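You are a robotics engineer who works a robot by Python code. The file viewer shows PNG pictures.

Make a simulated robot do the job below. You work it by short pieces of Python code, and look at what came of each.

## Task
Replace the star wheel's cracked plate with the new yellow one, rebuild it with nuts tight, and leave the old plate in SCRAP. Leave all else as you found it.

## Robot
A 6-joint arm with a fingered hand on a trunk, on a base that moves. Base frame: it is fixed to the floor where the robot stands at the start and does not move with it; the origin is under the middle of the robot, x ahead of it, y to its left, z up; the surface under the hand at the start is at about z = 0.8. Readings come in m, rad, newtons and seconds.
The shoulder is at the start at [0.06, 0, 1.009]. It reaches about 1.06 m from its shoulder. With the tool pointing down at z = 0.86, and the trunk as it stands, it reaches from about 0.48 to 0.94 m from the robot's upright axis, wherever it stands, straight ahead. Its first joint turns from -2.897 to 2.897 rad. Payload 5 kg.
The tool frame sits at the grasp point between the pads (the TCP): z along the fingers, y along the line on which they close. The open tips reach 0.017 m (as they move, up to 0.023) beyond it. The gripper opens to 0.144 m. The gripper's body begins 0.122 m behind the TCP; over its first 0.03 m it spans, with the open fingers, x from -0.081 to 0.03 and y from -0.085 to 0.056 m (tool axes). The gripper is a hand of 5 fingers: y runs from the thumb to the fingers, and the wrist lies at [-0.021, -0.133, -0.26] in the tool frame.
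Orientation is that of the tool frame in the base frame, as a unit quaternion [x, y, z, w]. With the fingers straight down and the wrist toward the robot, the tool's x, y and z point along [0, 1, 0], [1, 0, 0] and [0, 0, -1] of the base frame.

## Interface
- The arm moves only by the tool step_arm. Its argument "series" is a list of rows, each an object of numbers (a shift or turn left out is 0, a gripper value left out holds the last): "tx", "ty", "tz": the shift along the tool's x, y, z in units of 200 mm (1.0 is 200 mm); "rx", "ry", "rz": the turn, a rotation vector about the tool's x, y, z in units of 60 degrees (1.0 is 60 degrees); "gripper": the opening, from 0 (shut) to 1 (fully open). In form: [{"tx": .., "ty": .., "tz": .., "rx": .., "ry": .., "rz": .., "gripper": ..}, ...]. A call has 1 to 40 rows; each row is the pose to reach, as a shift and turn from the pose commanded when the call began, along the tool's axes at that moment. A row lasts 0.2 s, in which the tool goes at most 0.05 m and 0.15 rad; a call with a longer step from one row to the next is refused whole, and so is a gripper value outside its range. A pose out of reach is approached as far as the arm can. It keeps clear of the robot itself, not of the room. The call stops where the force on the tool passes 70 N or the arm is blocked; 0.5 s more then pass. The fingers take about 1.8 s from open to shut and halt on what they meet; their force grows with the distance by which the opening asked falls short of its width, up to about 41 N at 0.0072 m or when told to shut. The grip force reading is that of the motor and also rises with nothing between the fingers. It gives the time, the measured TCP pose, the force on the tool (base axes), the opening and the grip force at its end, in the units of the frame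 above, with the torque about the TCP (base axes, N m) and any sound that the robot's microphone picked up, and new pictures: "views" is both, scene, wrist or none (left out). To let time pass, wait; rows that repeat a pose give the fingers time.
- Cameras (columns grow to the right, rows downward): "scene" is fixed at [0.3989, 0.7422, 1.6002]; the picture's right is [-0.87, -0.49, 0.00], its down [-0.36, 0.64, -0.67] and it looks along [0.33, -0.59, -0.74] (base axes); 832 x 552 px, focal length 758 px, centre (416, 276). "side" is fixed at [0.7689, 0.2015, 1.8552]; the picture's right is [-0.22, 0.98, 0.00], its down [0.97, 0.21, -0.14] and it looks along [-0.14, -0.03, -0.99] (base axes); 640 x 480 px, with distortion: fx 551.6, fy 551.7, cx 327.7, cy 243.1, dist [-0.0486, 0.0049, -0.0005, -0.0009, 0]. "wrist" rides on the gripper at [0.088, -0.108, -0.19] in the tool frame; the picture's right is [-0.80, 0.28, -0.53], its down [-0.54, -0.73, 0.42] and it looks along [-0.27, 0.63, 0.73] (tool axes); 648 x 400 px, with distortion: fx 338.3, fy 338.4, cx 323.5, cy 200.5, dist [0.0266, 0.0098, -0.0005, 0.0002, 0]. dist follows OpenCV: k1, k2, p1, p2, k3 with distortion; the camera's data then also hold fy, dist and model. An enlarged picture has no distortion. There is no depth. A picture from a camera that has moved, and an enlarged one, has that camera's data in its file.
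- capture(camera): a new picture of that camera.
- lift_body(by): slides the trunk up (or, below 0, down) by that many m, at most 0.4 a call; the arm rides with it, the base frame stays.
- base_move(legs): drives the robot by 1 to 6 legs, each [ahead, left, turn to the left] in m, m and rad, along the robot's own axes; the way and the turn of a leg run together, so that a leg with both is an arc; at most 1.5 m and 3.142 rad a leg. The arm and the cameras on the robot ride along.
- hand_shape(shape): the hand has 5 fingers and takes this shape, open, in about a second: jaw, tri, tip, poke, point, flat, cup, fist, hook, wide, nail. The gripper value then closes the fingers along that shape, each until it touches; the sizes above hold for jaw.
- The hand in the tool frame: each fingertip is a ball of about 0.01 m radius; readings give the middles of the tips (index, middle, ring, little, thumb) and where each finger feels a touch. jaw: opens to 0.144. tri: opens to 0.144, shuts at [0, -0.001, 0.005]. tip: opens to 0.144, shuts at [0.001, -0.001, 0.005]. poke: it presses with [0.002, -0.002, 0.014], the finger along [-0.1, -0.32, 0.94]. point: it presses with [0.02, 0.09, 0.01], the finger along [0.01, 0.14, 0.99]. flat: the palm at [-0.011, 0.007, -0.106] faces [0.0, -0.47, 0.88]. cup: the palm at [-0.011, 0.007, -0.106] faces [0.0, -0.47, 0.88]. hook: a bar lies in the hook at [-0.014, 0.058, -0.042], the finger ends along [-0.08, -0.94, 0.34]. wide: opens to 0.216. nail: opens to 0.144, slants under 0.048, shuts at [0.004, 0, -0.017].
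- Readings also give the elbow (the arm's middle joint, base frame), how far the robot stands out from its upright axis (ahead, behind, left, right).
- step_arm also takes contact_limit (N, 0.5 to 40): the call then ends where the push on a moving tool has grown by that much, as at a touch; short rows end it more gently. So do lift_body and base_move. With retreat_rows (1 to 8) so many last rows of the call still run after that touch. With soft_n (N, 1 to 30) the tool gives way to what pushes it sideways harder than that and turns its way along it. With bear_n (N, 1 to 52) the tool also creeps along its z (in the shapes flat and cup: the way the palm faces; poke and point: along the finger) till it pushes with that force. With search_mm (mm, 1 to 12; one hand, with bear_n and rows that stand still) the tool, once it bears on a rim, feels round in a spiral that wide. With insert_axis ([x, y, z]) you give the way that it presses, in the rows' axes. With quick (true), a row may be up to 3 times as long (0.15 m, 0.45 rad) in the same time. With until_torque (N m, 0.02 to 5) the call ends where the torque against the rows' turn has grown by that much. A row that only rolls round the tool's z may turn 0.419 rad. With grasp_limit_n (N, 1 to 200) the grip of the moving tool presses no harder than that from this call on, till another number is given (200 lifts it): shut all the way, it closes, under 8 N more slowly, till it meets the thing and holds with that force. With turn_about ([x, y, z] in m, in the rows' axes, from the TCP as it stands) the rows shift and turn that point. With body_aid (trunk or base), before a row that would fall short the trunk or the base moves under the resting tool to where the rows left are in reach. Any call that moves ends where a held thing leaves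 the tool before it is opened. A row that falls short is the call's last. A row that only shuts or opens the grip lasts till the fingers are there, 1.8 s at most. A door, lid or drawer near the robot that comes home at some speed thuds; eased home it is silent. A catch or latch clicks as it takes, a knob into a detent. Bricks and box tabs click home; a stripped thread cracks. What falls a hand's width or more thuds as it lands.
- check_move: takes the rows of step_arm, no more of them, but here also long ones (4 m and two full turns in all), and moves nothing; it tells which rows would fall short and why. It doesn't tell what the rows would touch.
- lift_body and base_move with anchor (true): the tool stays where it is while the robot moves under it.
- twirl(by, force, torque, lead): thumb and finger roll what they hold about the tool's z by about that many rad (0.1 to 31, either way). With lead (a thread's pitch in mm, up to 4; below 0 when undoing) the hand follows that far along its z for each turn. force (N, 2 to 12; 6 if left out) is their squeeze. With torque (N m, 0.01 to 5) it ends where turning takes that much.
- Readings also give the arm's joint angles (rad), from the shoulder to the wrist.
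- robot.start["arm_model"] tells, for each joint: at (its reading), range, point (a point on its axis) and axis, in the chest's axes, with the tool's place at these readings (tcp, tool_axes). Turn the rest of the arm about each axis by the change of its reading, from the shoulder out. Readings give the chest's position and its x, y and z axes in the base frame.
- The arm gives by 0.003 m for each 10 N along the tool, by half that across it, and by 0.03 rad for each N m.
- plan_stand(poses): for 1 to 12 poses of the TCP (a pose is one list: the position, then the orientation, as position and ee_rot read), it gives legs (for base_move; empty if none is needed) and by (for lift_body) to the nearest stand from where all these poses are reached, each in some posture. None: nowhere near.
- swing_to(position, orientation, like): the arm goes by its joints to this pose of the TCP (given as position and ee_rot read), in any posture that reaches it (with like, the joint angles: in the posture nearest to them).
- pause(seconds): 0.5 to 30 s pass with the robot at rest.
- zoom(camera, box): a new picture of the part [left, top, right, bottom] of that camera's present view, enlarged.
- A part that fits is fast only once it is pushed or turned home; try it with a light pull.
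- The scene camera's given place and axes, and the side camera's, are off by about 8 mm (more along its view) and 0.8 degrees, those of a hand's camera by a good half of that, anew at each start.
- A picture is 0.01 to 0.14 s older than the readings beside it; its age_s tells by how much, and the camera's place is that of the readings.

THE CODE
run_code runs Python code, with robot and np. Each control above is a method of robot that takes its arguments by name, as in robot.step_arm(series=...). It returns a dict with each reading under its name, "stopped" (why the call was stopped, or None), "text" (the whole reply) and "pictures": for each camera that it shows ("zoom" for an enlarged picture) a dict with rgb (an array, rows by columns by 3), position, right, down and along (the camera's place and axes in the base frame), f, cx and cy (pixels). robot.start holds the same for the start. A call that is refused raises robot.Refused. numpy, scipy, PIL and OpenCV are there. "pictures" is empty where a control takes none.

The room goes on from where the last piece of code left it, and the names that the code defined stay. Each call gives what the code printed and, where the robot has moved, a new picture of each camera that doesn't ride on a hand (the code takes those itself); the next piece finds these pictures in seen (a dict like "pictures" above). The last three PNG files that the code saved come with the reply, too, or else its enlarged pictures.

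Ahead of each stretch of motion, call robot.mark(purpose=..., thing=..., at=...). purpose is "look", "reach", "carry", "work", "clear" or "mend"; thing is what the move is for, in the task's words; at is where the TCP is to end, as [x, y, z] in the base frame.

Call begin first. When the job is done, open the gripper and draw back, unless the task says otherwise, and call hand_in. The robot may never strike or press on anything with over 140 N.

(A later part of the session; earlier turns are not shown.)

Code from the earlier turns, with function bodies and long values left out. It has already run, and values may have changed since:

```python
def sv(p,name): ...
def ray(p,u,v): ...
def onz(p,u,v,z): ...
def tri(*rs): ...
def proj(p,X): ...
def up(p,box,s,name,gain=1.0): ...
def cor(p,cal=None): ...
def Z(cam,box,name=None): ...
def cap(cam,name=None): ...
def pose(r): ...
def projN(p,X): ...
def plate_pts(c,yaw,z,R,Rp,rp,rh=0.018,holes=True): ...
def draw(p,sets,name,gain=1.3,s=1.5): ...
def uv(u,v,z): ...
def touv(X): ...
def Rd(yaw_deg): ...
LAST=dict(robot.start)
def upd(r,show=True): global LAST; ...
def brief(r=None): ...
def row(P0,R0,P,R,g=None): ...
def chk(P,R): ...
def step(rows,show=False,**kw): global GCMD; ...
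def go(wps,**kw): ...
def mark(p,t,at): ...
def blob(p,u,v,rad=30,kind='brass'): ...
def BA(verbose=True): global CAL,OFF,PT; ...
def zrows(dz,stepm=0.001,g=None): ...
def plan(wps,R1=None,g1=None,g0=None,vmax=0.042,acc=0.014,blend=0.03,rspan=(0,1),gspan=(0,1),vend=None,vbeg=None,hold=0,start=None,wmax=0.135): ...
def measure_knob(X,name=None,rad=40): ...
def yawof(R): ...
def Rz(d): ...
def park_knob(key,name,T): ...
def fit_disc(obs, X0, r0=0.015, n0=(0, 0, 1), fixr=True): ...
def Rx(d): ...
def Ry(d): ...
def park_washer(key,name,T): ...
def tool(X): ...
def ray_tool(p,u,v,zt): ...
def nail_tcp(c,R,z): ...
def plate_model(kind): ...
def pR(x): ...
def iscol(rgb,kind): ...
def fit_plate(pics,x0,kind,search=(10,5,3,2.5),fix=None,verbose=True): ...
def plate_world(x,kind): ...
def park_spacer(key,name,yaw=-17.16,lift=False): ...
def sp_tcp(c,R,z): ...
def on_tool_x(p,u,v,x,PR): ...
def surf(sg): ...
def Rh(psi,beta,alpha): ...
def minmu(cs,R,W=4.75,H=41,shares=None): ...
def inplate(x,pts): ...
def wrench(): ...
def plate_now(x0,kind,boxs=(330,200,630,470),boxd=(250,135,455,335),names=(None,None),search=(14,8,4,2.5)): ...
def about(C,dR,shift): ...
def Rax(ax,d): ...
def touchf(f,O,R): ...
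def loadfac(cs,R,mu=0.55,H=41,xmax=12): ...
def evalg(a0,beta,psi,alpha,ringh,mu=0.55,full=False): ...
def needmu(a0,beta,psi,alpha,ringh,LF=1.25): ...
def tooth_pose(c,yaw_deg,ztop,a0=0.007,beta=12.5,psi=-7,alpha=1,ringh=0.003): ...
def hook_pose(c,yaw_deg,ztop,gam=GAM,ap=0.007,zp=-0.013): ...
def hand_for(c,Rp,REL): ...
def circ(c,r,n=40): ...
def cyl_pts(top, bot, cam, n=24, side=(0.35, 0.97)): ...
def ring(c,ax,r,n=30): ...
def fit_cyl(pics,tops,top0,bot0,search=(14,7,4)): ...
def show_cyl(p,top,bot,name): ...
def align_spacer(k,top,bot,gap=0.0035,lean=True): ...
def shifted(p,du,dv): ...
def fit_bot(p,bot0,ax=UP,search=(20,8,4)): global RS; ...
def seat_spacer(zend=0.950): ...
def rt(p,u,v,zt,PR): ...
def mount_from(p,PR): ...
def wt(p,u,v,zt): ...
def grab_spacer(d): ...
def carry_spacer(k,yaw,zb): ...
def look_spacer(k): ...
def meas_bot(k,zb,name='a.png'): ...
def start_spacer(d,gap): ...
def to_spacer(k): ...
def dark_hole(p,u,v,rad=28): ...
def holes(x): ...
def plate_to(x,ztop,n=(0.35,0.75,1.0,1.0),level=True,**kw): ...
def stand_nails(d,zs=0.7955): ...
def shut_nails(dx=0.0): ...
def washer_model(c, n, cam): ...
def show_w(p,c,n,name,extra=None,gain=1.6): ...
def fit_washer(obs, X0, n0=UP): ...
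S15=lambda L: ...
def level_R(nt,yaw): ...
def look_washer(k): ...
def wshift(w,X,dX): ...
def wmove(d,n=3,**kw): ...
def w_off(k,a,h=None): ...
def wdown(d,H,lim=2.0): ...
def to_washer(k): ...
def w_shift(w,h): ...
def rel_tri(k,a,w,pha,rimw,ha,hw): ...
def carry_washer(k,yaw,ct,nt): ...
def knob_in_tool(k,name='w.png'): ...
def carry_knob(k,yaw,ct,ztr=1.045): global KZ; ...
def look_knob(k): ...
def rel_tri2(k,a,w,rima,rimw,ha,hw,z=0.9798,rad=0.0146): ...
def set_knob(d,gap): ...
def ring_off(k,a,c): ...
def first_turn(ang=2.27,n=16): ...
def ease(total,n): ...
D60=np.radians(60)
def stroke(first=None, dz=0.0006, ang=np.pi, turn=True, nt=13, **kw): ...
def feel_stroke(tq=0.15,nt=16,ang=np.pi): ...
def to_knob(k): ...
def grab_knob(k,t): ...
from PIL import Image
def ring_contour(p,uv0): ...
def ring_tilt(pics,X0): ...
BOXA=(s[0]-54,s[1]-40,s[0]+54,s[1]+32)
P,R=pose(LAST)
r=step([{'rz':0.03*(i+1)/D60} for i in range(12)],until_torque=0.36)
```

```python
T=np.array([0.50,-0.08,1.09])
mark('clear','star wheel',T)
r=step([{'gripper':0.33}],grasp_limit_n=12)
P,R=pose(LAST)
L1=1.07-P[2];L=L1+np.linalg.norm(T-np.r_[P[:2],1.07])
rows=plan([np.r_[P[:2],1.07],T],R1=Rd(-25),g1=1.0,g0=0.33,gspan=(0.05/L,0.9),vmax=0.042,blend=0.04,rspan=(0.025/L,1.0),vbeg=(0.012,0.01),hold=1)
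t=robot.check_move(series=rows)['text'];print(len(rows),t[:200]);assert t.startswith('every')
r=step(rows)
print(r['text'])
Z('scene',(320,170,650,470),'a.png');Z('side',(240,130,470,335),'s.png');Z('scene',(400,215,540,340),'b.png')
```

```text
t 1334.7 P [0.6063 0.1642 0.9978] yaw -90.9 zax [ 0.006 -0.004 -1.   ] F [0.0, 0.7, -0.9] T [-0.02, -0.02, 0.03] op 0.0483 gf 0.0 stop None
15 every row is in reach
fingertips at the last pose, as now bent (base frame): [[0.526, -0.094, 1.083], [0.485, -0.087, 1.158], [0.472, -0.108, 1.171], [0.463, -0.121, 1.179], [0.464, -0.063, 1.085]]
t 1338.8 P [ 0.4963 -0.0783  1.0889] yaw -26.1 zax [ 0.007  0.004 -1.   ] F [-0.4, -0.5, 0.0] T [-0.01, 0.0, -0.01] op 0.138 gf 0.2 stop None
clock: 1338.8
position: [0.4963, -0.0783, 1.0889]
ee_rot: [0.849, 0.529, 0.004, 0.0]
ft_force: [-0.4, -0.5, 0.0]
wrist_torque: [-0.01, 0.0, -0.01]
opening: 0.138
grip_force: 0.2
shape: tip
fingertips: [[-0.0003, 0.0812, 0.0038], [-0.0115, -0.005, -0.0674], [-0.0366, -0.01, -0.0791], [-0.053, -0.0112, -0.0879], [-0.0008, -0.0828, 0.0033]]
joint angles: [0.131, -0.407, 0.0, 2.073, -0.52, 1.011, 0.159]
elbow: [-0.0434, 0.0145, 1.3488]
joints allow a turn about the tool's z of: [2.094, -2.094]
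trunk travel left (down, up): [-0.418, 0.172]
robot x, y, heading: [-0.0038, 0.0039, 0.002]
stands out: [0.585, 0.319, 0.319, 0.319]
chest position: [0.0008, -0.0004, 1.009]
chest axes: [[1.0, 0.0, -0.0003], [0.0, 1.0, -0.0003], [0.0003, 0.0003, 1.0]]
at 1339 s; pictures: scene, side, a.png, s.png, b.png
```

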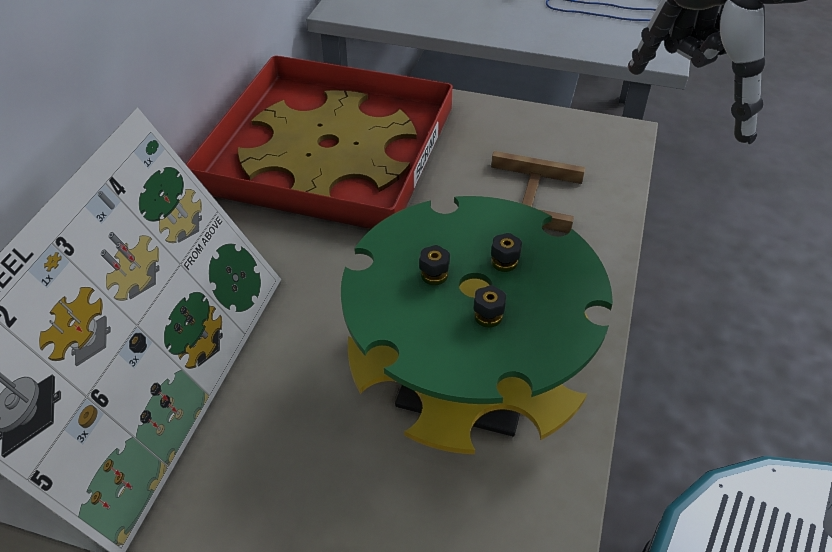

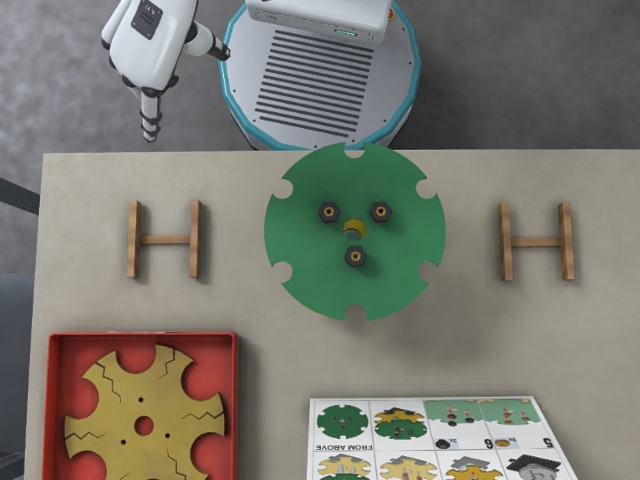

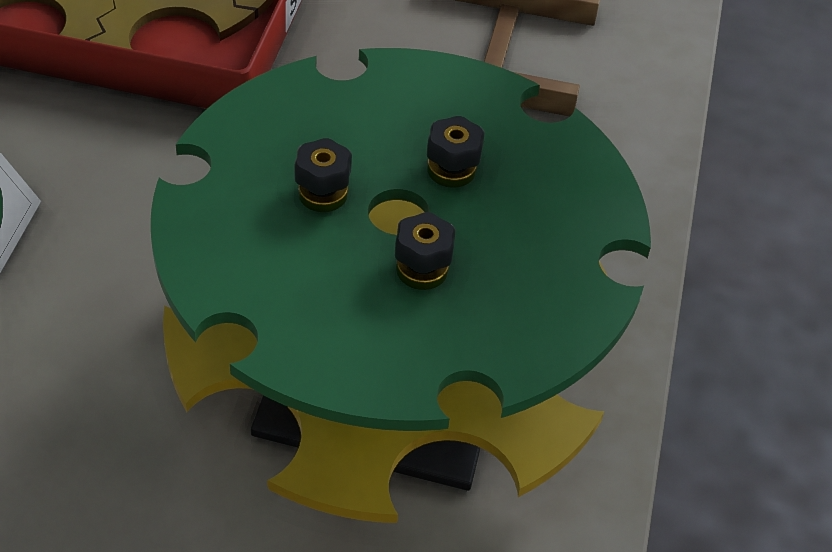

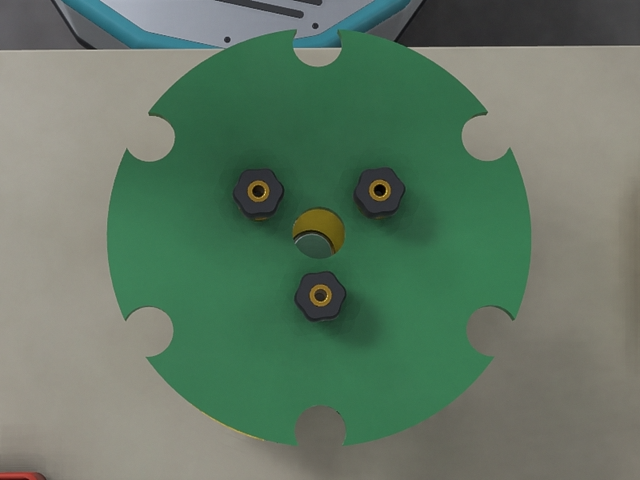

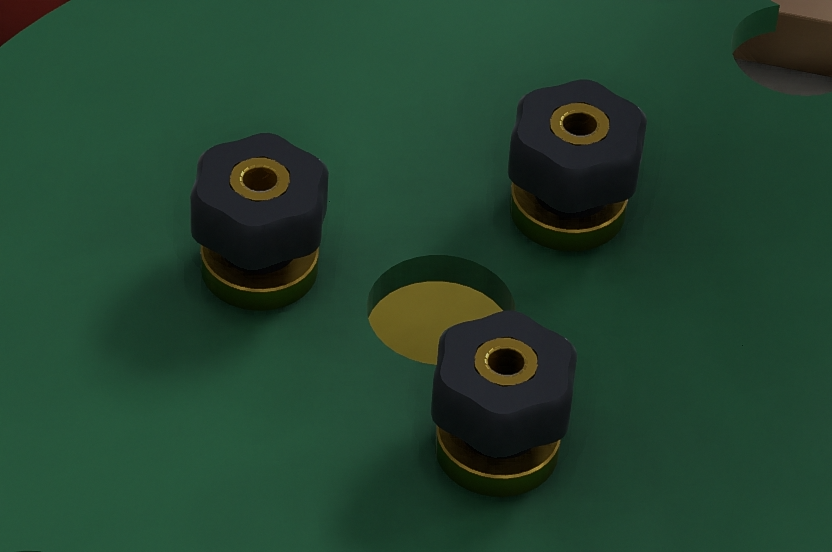

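```python
for cam in ('scene','side'):
    a0=robot.start['pictures'][cam]['rgb'].astype(float);a1=cap(cam)['rgb'].astype(float)
    g=a0.mean()/a1.mean()
    d=np.clip(np.abs(a0-a1*g)*3,0,255).astype(np.uint8)
    Image.fromarray(d).resize((int(d.shape[1]*1.5),int(d.shape[0]*1.5))).save(f'd_{cam}.png')
a0=robot.start['pictures']['scene']['rgb'];a1=cap('scene')['rgb']
def rc(im,u,v):
    s=im[v-6:v+7,u-8:u+9].astype(float);m=np.clip(s[...,0]-s[...,2]-15,0,None);yy,xx=np.mgrid[v-6:v+7,u-8:u+9];return np.array([(m*xx).sum(),(m*yy).sum()])/m.sum()
for k,(u,v) in dict(A=(506,245),B=(491,297),C=(434,256)).items(): print(k,rc(a0,u,v).round(2),rc(a1,u,v).round(2))
c=np.hstack([a0[180:470,330:630],a1[180:470,330:630]]);Image.fromarray(c).resize((1500,725),Image.LANCZOS).save('cmp.png')
```

```text
A [506.58 242.62] [506.6  242.63]
B [489.73 296.15] [489.73 296.23]
C [433.97 254.87] [434.1  254.89]
at 1339 s; pictures: d_scene.png, d_side.png, cmp.png
```

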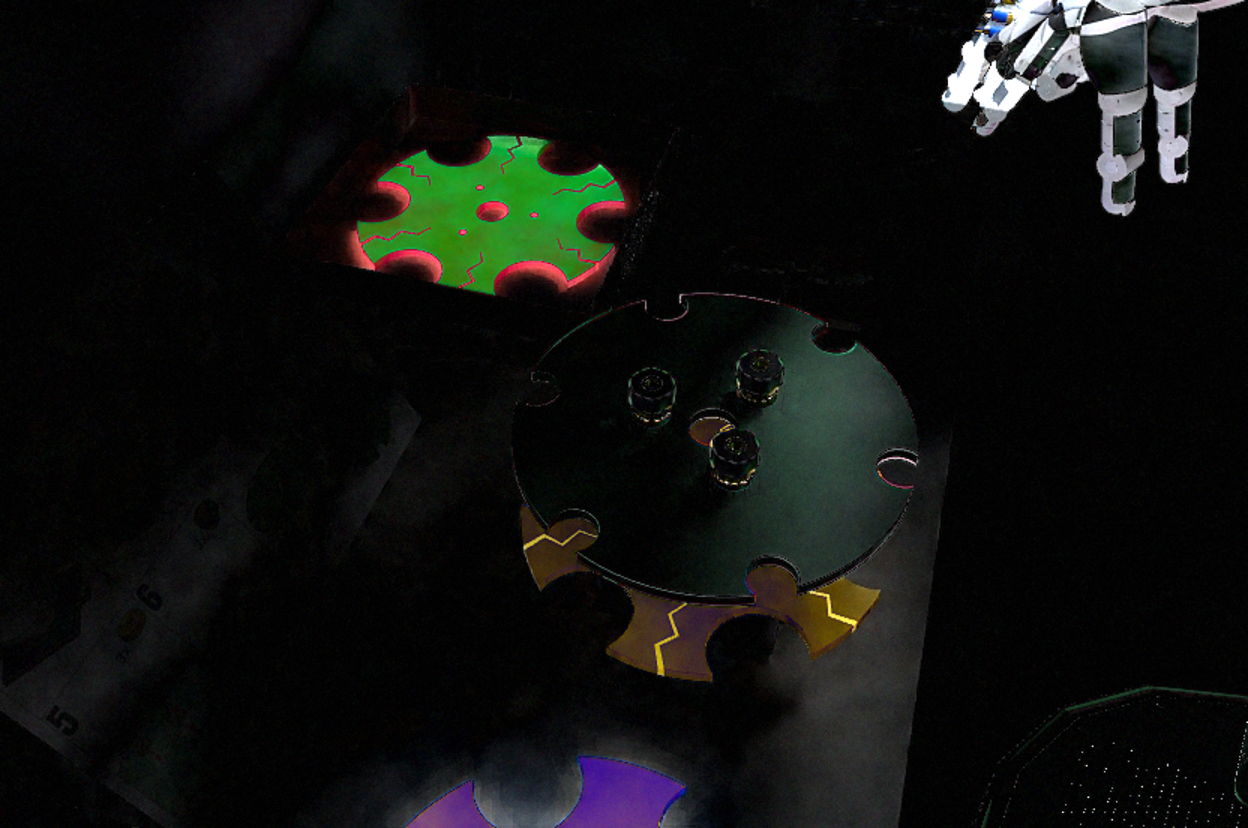

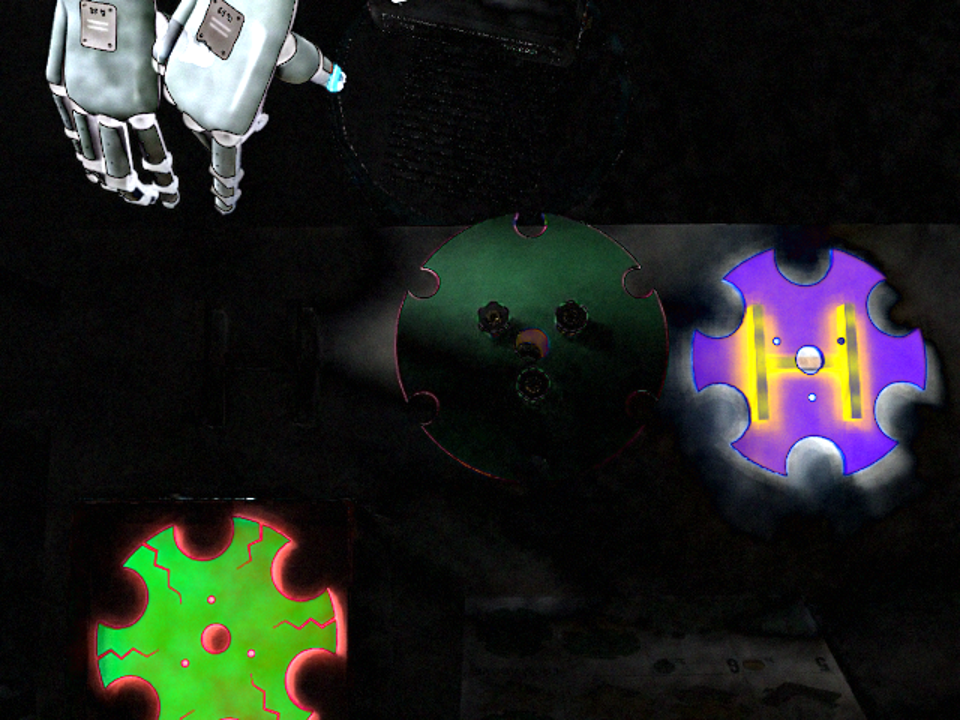

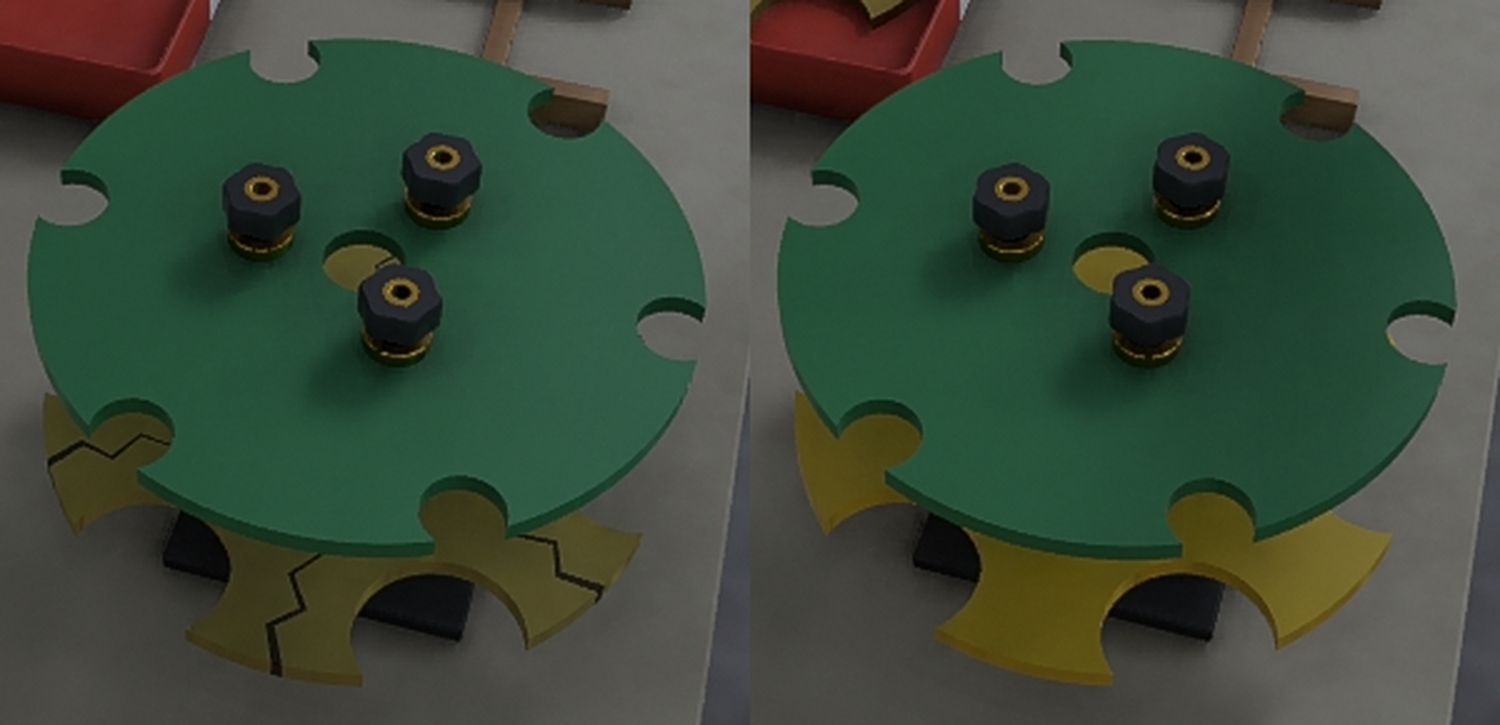

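Request:
hand_in()

```text
Handed in.
```

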